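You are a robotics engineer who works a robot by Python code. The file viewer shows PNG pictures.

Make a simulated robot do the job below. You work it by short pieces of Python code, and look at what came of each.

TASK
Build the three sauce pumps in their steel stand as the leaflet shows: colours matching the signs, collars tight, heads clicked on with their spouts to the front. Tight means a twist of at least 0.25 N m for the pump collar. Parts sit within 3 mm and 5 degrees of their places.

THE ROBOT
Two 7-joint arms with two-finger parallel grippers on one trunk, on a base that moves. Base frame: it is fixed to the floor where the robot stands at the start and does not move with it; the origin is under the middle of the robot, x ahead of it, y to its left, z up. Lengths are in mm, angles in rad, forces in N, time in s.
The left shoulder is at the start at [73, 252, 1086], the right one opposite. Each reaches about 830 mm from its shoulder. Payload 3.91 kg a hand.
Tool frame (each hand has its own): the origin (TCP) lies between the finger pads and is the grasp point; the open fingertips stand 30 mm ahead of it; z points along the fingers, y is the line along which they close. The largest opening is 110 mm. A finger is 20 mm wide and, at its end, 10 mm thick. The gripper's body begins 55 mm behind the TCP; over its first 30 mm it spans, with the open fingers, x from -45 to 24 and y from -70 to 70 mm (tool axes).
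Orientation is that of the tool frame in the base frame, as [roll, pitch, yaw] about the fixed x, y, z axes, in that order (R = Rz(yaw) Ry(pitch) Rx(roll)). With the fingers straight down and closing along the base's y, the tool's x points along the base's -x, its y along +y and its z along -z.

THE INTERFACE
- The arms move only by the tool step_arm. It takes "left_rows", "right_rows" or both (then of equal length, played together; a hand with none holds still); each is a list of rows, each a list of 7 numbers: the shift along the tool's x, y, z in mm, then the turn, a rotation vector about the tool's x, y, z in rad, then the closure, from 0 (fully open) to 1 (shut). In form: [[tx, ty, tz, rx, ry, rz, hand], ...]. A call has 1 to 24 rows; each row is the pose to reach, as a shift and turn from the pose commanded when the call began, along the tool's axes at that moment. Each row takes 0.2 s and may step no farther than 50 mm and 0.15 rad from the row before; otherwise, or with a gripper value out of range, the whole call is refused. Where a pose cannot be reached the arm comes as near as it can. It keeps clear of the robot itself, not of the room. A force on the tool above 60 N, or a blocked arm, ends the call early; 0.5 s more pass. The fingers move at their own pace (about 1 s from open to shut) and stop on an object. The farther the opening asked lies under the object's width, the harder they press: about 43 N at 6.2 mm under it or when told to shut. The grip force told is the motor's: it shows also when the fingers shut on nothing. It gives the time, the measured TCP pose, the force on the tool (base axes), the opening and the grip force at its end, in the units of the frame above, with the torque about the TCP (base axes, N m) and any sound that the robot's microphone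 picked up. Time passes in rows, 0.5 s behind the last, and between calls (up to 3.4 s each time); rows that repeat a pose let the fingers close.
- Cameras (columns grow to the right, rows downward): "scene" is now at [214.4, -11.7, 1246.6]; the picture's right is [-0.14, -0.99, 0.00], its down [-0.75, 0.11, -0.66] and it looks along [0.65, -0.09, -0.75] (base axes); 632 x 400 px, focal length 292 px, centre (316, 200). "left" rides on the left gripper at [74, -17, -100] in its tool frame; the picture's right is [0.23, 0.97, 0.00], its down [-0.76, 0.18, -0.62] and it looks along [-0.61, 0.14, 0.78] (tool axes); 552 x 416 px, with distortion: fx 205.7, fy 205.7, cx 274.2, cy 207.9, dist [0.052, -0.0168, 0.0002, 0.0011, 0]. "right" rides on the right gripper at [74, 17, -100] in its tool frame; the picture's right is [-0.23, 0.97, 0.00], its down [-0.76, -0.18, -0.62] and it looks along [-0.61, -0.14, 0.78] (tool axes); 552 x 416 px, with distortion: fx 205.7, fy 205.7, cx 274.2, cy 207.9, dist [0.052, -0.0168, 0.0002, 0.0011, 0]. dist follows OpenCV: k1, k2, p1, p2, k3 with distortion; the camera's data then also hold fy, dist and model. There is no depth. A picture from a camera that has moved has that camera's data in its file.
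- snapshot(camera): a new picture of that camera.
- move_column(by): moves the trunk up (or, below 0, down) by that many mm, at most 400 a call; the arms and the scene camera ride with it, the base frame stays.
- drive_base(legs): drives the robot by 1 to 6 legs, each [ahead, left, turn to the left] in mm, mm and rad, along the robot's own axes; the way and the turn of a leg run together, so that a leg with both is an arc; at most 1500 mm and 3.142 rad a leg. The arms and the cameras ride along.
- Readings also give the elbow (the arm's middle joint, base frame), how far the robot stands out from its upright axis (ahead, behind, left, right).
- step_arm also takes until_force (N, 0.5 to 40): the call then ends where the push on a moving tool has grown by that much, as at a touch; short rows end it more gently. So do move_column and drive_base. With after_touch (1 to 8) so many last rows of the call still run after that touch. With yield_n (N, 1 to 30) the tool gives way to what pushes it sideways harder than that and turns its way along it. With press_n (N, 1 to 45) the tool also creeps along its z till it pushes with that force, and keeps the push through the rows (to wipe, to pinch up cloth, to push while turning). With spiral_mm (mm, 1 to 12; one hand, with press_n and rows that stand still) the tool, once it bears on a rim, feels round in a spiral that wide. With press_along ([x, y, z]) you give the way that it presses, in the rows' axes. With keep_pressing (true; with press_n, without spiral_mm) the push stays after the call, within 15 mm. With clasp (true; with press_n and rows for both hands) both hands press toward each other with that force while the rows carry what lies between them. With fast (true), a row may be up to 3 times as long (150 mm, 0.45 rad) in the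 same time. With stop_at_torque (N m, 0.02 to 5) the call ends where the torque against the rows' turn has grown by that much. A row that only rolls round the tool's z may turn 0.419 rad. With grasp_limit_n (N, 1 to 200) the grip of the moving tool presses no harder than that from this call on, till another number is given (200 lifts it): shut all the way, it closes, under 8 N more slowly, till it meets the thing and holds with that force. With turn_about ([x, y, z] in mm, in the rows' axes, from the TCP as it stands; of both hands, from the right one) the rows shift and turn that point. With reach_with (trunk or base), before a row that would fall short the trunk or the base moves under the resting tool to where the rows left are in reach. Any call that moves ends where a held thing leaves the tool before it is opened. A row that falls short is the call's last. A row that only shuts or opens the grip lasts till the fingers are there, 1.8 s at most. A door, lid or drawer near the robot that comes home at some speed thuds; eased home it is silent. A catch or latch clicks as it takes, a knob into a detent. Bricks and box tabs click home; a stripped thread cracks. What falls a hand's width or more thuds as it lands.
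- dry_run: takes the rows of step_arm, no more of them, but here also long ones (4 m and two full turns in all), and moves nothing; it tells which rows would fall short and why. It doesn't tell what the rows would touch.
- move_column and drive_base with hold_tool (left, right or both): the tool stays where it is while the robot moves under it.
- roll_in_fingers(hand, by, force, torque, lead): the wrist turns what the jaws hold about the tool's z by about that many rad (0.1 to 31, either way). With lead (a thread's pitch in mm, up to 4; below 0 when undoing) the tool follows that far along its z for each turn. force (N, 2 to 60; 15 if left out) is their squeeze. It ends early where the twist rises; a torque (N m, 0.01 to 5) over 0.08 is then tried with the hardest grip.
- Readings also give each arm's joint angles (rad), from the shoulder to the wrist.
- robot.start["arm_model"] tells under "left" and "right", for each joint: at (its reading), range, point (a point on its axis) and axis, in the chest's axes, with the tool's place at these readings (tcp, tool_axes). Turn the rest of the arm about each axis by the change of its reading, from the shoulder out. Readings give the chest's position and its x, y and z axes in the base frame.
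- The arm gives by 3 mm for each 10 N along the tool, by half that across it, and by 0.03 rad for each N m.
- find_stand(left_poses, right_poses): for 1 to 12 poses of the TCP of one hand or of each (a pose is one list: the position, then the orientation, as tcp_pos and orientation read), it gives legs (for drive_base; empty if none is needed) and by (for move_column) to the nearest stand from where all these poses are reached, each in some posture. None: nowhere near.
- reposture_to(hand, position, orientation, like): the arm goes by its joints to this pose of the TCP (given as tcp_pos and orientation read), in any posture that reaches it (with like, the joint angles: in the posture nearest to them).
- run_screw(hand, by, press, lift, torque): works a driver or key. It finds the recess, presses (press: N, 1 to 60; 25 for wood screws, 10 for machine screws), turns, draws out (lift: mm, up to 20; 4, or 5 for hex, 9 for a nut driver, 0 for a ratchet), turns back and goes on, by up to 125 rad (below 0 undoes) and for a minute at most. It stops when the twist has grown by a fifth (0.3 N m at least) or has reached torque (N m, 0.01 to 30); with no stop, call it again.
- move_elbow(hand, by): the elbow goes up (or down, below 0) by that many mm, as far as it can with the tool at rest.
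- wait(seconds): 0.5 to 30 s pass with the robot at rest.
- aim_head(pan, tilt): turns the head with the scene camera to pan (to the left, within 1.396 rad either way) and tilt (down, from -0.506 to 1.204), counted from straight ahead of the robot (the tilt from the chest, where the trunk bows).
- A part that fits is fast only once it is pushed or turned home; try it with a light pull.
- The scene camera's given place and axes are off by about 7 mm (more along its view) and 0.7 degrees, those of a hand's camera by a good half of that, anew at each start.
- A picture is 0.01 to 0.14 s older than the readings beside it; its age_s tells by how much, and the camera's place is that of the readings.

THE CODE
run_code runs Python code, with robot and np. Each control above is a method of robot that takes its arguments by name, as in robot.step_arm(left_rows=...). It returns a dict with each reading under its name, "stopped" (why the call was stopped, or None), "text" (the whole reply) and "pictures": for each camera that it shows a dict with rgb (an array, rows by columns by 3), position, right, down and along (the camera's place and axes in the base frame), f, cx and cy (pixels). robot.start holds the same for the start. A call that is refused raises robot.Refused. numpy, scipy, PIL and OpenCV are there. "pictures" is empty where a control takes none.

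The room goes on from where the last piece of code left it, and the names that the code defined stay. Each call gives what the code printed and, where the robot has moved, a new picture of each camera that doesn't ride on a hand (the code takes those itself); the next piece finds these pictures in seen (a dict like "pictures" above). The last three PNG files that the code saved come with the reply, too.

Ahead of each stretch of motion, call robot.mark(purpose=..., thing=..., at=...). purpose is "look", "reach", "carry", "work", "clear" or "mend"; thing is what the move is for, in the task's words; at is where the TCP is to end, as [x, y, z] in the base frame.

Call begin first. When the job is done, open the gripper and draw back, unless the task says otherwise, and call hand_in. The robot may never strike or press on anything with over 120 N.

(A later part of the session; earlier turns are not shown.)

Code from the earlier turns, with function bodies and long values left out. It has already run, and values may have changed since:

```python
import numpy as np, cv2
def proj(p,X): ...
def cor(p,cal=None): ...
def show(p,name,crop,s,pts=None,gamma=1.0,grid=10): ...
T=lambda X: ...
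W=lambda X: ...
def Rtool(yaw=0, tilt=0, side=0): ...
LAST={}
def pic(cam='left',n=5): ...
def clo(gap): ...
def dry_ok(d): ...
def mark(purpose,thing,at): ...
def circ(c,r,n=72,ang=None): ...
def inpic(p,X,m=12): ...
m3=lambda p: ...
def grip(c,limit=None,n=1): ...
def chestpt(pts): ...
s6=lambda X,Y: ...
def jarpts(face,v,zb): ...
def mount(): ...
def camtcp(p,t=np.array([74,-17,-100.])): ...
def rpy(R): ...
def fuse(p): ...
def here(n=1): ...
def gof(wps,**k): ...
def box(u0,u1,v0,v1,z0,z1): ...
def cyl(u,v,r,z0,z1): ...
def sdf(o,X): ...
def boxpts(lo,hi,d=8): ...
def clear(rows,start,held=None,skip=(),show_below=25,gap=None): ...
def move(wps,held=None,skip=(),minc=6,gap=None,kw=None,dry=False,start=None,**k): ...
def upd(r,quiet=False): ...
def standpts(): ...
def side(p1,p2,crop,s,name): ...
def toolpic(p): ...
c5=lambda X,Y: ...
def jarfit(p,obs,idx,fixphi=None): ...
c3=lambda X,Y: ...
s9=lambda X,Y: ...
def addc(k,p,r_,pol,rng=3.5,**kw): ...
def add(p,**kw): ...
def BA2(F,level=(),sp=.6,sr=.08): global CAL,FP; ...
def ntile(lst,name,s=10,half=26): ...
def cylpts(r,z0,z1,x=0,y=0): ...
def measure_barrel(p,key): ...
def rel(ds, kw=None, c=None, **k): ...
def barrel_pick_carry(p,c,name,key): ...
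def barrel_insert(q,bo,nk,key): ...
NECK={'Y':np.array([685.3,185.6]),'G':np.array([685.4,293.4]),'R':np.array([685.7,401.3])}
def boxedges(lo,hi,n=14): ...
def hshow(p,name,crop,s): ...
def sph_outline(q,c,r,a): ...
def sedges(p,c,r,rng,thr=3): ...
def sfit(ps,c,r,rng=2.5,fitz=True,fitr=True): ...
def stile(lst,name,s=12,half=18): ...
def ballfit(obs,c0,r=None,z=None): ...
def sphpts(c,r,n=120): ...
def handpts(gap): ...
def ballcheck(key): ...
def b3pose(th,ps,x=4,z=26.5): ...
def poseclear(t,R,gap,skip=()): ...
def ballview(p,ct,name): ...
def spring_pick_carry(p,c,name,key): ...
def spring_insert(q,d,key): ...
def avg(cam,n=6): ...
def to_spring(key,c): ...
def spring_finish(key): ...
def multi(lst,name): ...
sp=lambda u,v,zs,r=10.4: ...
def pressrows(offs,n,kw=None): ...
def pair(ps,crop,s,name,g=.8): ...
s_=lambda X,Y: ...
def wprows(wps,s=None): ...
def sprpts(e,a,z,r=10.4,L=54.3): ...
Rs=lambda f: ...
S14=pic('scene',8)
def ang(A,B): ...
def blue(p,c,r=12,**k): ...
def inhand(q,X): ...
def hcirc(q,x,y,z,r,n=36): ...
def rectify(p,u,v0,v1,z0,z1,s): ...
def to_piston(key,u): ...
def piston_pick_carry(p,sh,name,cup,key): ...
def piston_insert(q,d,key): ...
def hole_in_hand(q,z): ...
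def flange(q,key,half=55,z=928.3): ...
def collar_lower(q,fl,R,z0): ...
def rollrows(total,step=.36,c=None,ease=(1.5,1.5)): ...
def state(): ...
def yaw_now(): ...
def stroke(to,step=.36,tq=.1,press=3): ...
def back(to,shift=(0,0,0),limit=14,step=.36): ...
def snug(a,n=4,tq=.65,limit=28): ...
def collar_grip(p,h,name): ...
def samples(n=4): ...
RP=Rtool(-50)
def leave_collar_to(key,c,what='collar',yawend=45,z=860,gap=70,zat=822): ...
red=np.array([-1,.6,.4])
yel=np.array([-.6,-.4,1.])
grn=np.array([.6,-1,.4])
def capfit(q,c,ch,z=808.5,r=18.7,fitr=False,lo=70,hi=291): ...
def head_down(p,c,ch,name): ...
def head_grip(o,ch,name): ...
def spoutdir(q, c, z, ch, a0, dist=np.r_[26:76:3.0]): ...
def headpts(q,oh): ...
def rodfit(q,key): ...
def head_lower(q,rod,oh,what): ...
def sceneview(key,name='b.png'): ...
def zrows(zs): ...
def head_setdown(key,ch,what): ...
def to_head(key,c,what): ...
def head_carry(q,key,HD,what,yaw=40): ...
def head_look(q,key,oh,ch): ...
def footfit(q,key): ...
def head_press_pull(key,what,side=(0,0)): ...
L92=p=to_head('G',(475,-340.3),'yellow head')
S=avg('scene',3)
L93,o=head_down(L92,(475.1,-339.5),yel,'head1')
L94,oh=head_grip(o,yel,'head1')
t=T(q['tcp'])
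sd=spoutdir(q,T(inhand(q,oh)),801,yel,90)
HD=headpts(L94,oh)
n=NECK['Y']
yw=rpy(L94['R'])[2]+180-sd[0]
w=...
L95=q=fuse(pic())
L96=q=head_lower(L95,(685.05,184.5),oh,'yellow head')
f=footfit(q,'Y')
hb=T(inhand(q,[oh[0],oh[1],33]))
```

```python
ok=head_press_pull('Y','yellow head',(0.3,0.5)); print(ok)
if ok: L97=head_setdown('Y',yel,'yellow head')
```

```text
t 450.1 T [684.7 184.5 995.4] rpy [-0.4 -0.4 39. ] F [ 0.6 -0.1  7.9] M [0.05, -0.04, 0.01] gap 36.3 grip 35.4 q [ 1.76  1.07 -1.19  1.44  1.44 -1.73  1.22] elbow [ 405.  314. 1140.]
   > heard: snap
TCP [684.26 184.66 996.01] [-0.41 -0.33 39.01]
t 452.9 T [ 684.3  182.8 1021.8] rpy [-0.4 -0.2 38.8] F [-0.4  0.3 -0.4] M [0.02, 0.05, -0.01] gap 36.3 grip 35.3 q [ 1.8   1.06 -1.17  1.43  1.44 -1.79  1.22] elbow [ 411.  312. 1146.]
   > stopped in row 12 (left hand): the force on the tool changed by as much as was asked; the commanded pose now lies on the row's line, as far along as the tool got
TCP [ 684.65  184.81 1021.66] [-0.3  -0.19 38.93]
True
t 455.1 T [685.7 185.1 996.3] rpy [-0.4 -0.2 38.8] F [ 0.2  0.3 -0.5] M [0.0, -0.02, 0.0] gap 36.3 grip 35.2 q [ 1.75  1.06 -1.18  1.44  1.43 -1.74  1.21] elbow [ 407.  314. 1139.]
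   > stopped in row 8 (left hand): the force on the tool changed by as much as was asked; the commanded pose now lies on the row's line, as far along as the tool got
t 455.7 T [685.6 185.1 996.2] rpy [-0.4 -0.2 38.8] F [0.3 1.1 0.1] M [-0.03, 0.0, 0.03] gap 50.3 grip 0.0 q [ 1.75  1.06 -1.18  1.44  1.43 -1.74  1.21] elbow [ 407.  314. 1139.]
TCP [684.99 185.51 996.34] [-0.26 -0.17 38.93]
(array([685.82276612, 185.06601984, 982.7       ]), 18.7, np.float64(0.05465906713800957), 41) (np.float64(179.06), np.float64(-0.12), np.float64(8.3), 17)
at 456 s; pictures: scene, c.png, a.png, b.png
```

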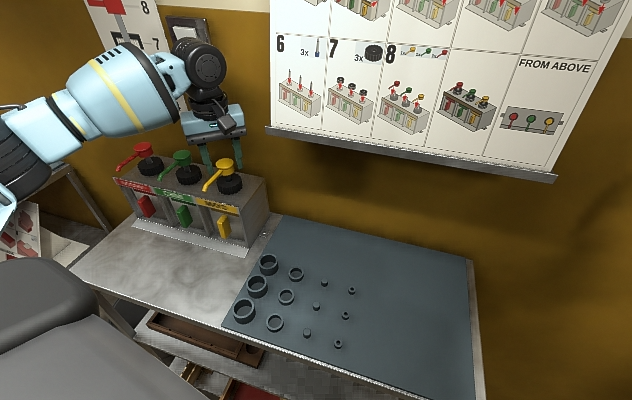

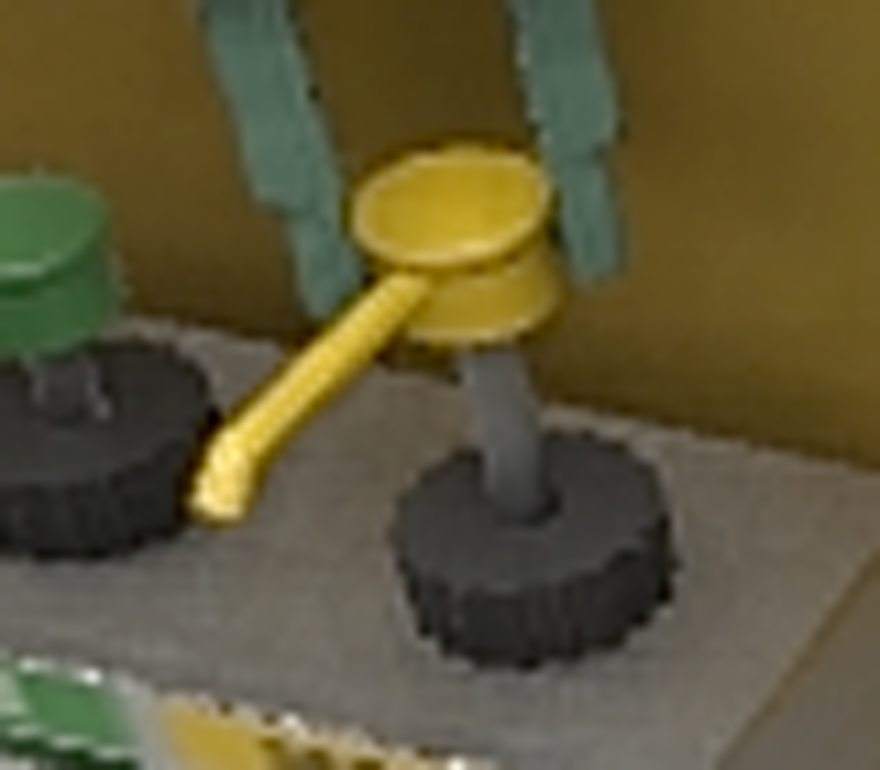

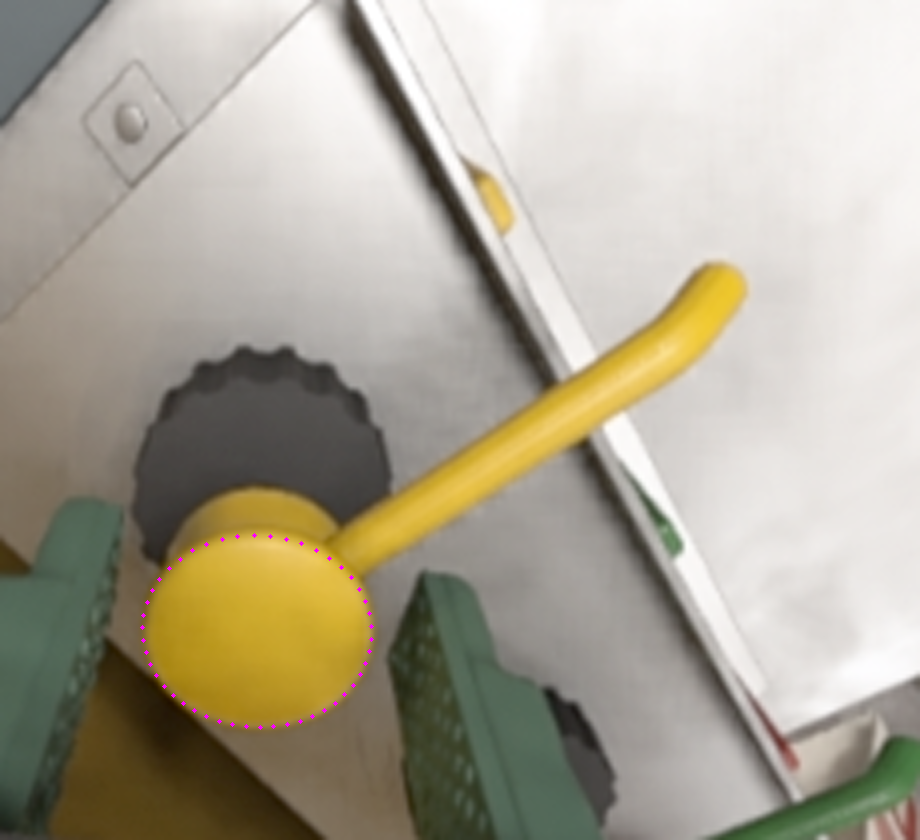

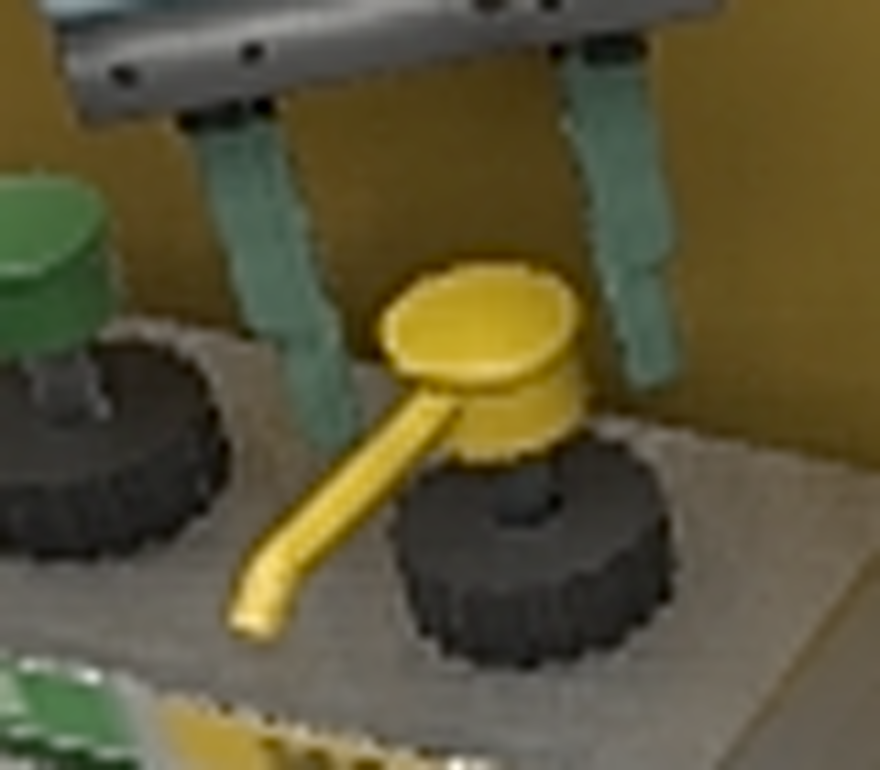

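```python
p,R=here(); t=T(p)
mark('clear','sauce pumps',[490,400,1085])
move([([t[0],t[1],1036],R,None,9),([610,215,1058],Rtool(36),clo(70),40),([490,400,1085],Rtool(25,12),0.0)],step=44,minc=3,start=(p,R))
L98=fuse(pic()); show(L98,'c.png',(0,0,552,416),2,gamma=.8)
S16=S=avg('scene',9); S['cam']='scene'; show(S,'b.png',(100,120,290,265),6,gamma=.8)
for key,ch in (('R',red),('G',grn),('Y',yel)):
    print(key,proj(cor(L98),W([*NECK[key],982.7])))
```

```text
rows 10 clearances [(4.1, 'finger', 'rodY', 2), (9.1, 'finger', 'spY', 1), (10.1, 'wrist', 'switch', 1)]
t 458.0 T [ 487.9  398.5 1085.2] rpy [  0.  -11.6  25.1] F [-0.4 -0.  -1. ] M [-0.03, 0.01, 0.02] gap 108.6 grip 0.0 q [ 1.81  1.91 -1.16  1.88  1.58 -1.64  0.62] elbow [ 153.  411. 1198.]
R [[196.6466561  217.79606394]]
G [[113.598231   183.57058003]]
Y [[ -8.85547246 132.75331274]]
at 458 s; pictures: scene, c.png, b.png
```

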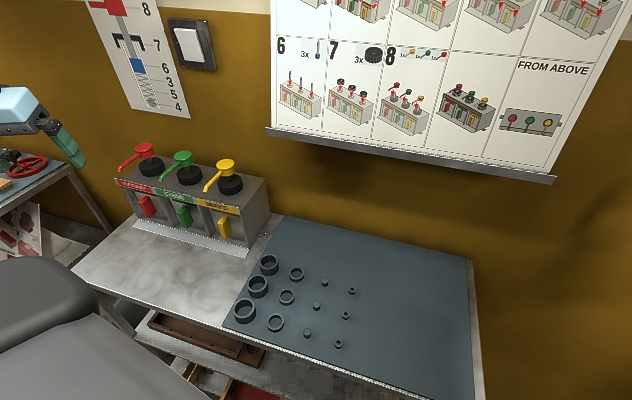

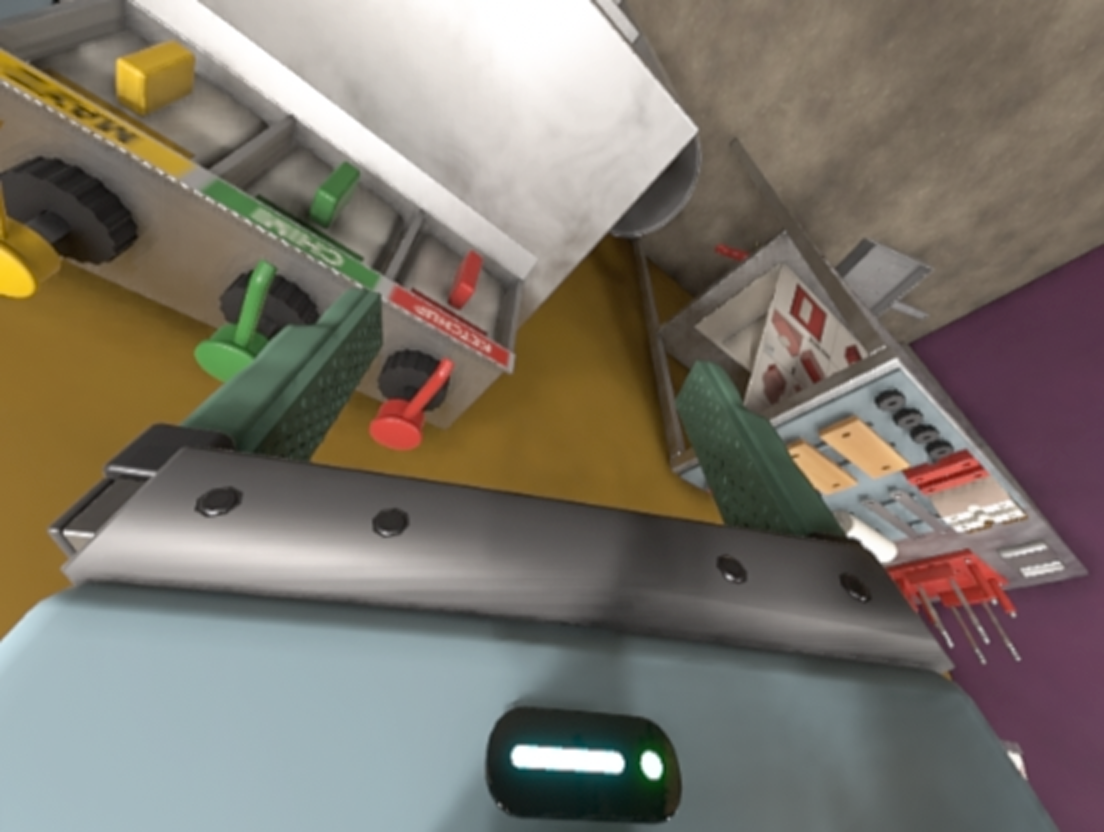

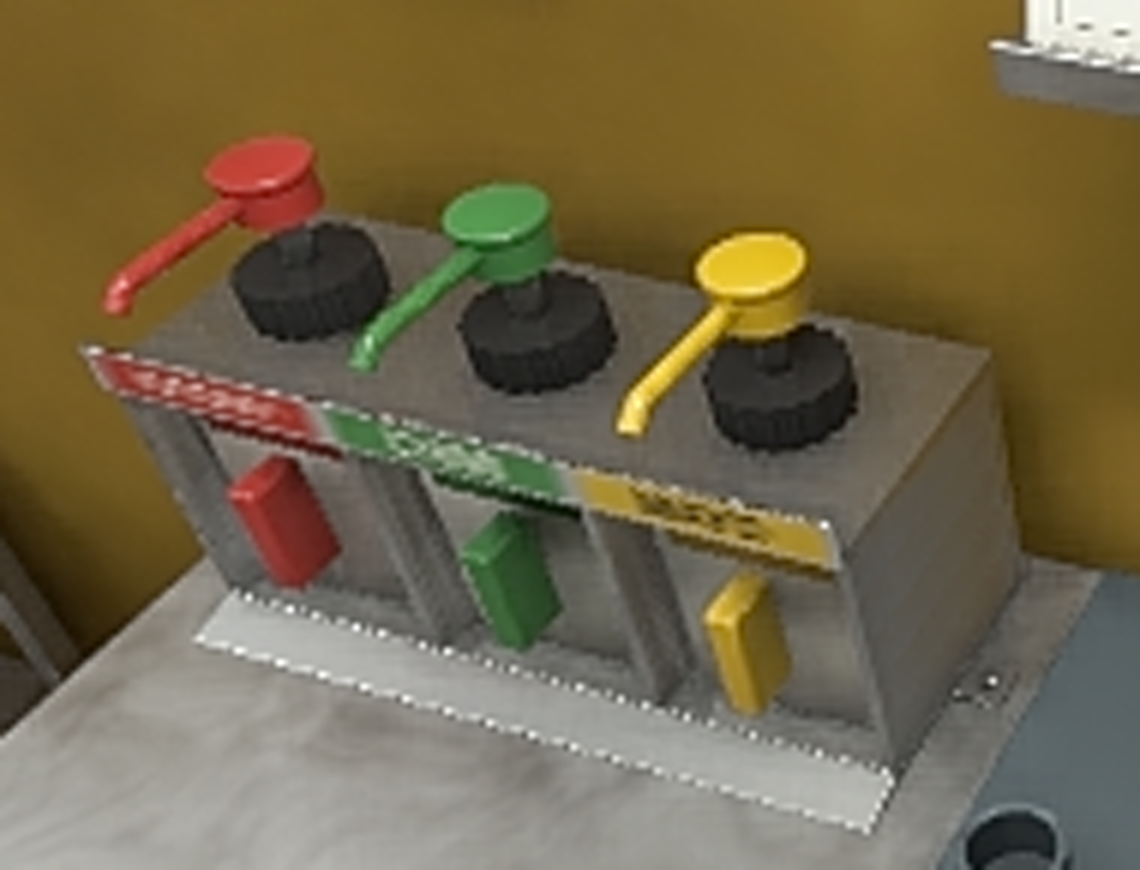

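```python
S=S16
for key,ch in (('R',red),('G',grn),('Y',yel)):
    f=capfit(S,NECK[key],ch,z=982.7,lo=80,hi=281)
    try: sd=spoutdir(S,f[0],975.2,ch,180,dist=np.r_[32:76:2.])
    except Exception as e: sd=str(e)
    print(key,f[0].round(1),'neck',NECK[key],'spout',sd)
for key,ch in (('R',red),('G',grn)):
    try: print('hand cam',key,spoutdir(L98,[*NECK[key],0],975.2,ch,180,dist=np.r_[32:76:2.]))
    except Exception as e: print(e)
show(S,'a.png',(370,60,580,170),6,gamma=1.0)
pts=np.concatenate([W([[NECK[k][0]-d,NECK[k][1],975.2] for d in range(20,82,5)]) for k in 'RGY'])
show(S,'b.png',(100,125,260,225),7,gamma=.8,pts=pts)
pair([S14,S16],(120,170,280,260),4,'c.png')
```

```text
R [684.4 400.5 982.7] neck (685.4, 400.9) spout (np.float64(181.96), np.float64(-1.91), np.float64(12.8), 22)
G [684.  293.1 982.7] neck (685.1, 293.2) spout (np.float64(181.49), np.float64(-1.56), np.float64(11.3), 22)
Y [684.6 185.6 982.7] neck (685.2, 184.8) spout (np.float64(179.65), np.float64(-0.42), np.float64(10.2), 22)
hand cam R (np.float64(180.14), np.float64(-0.1), np.float64(8.6), 22)
hand cam G (np.float64(178.85), np.float64(-0.27), np.float64(7.6), 22)
at 458 s; pictures: a.png, b.png, c.png
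```

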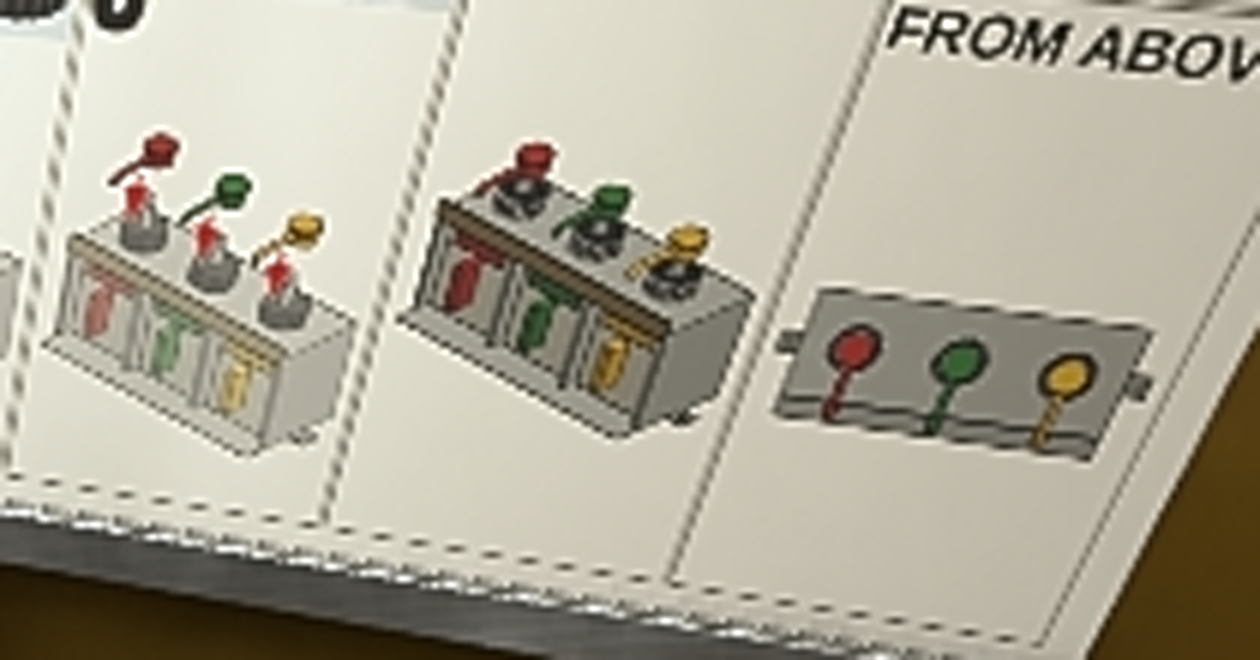

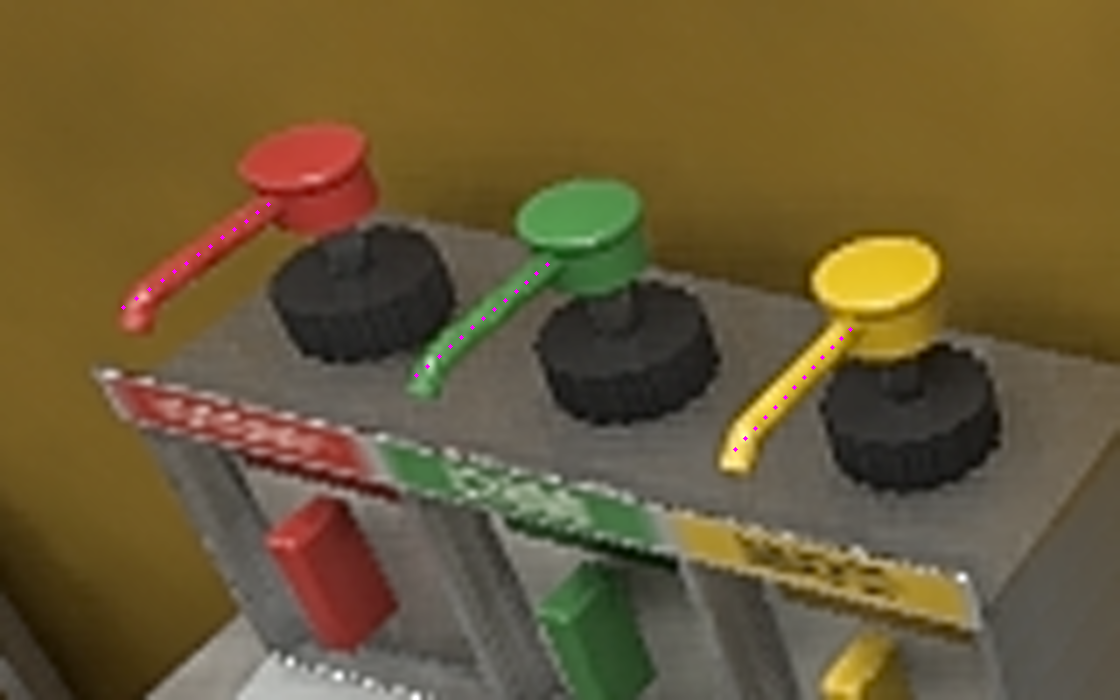

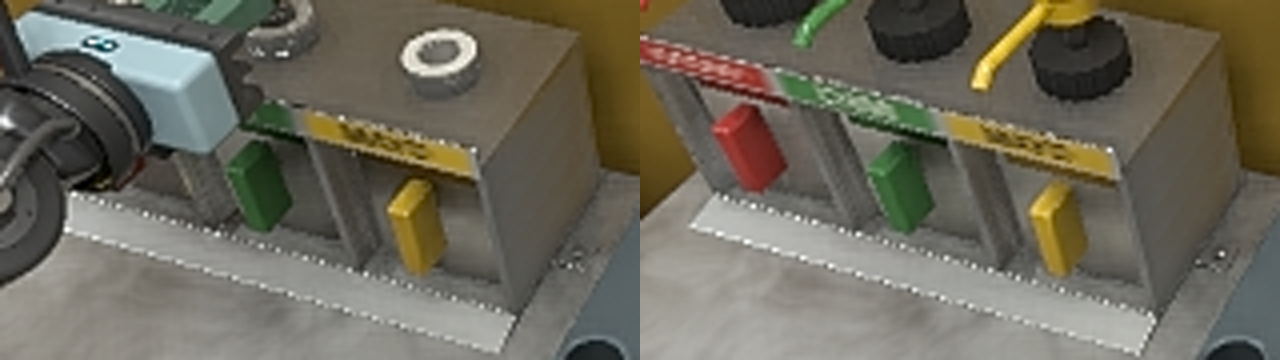

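Request:
hand_in()

```text
Handed in.
```

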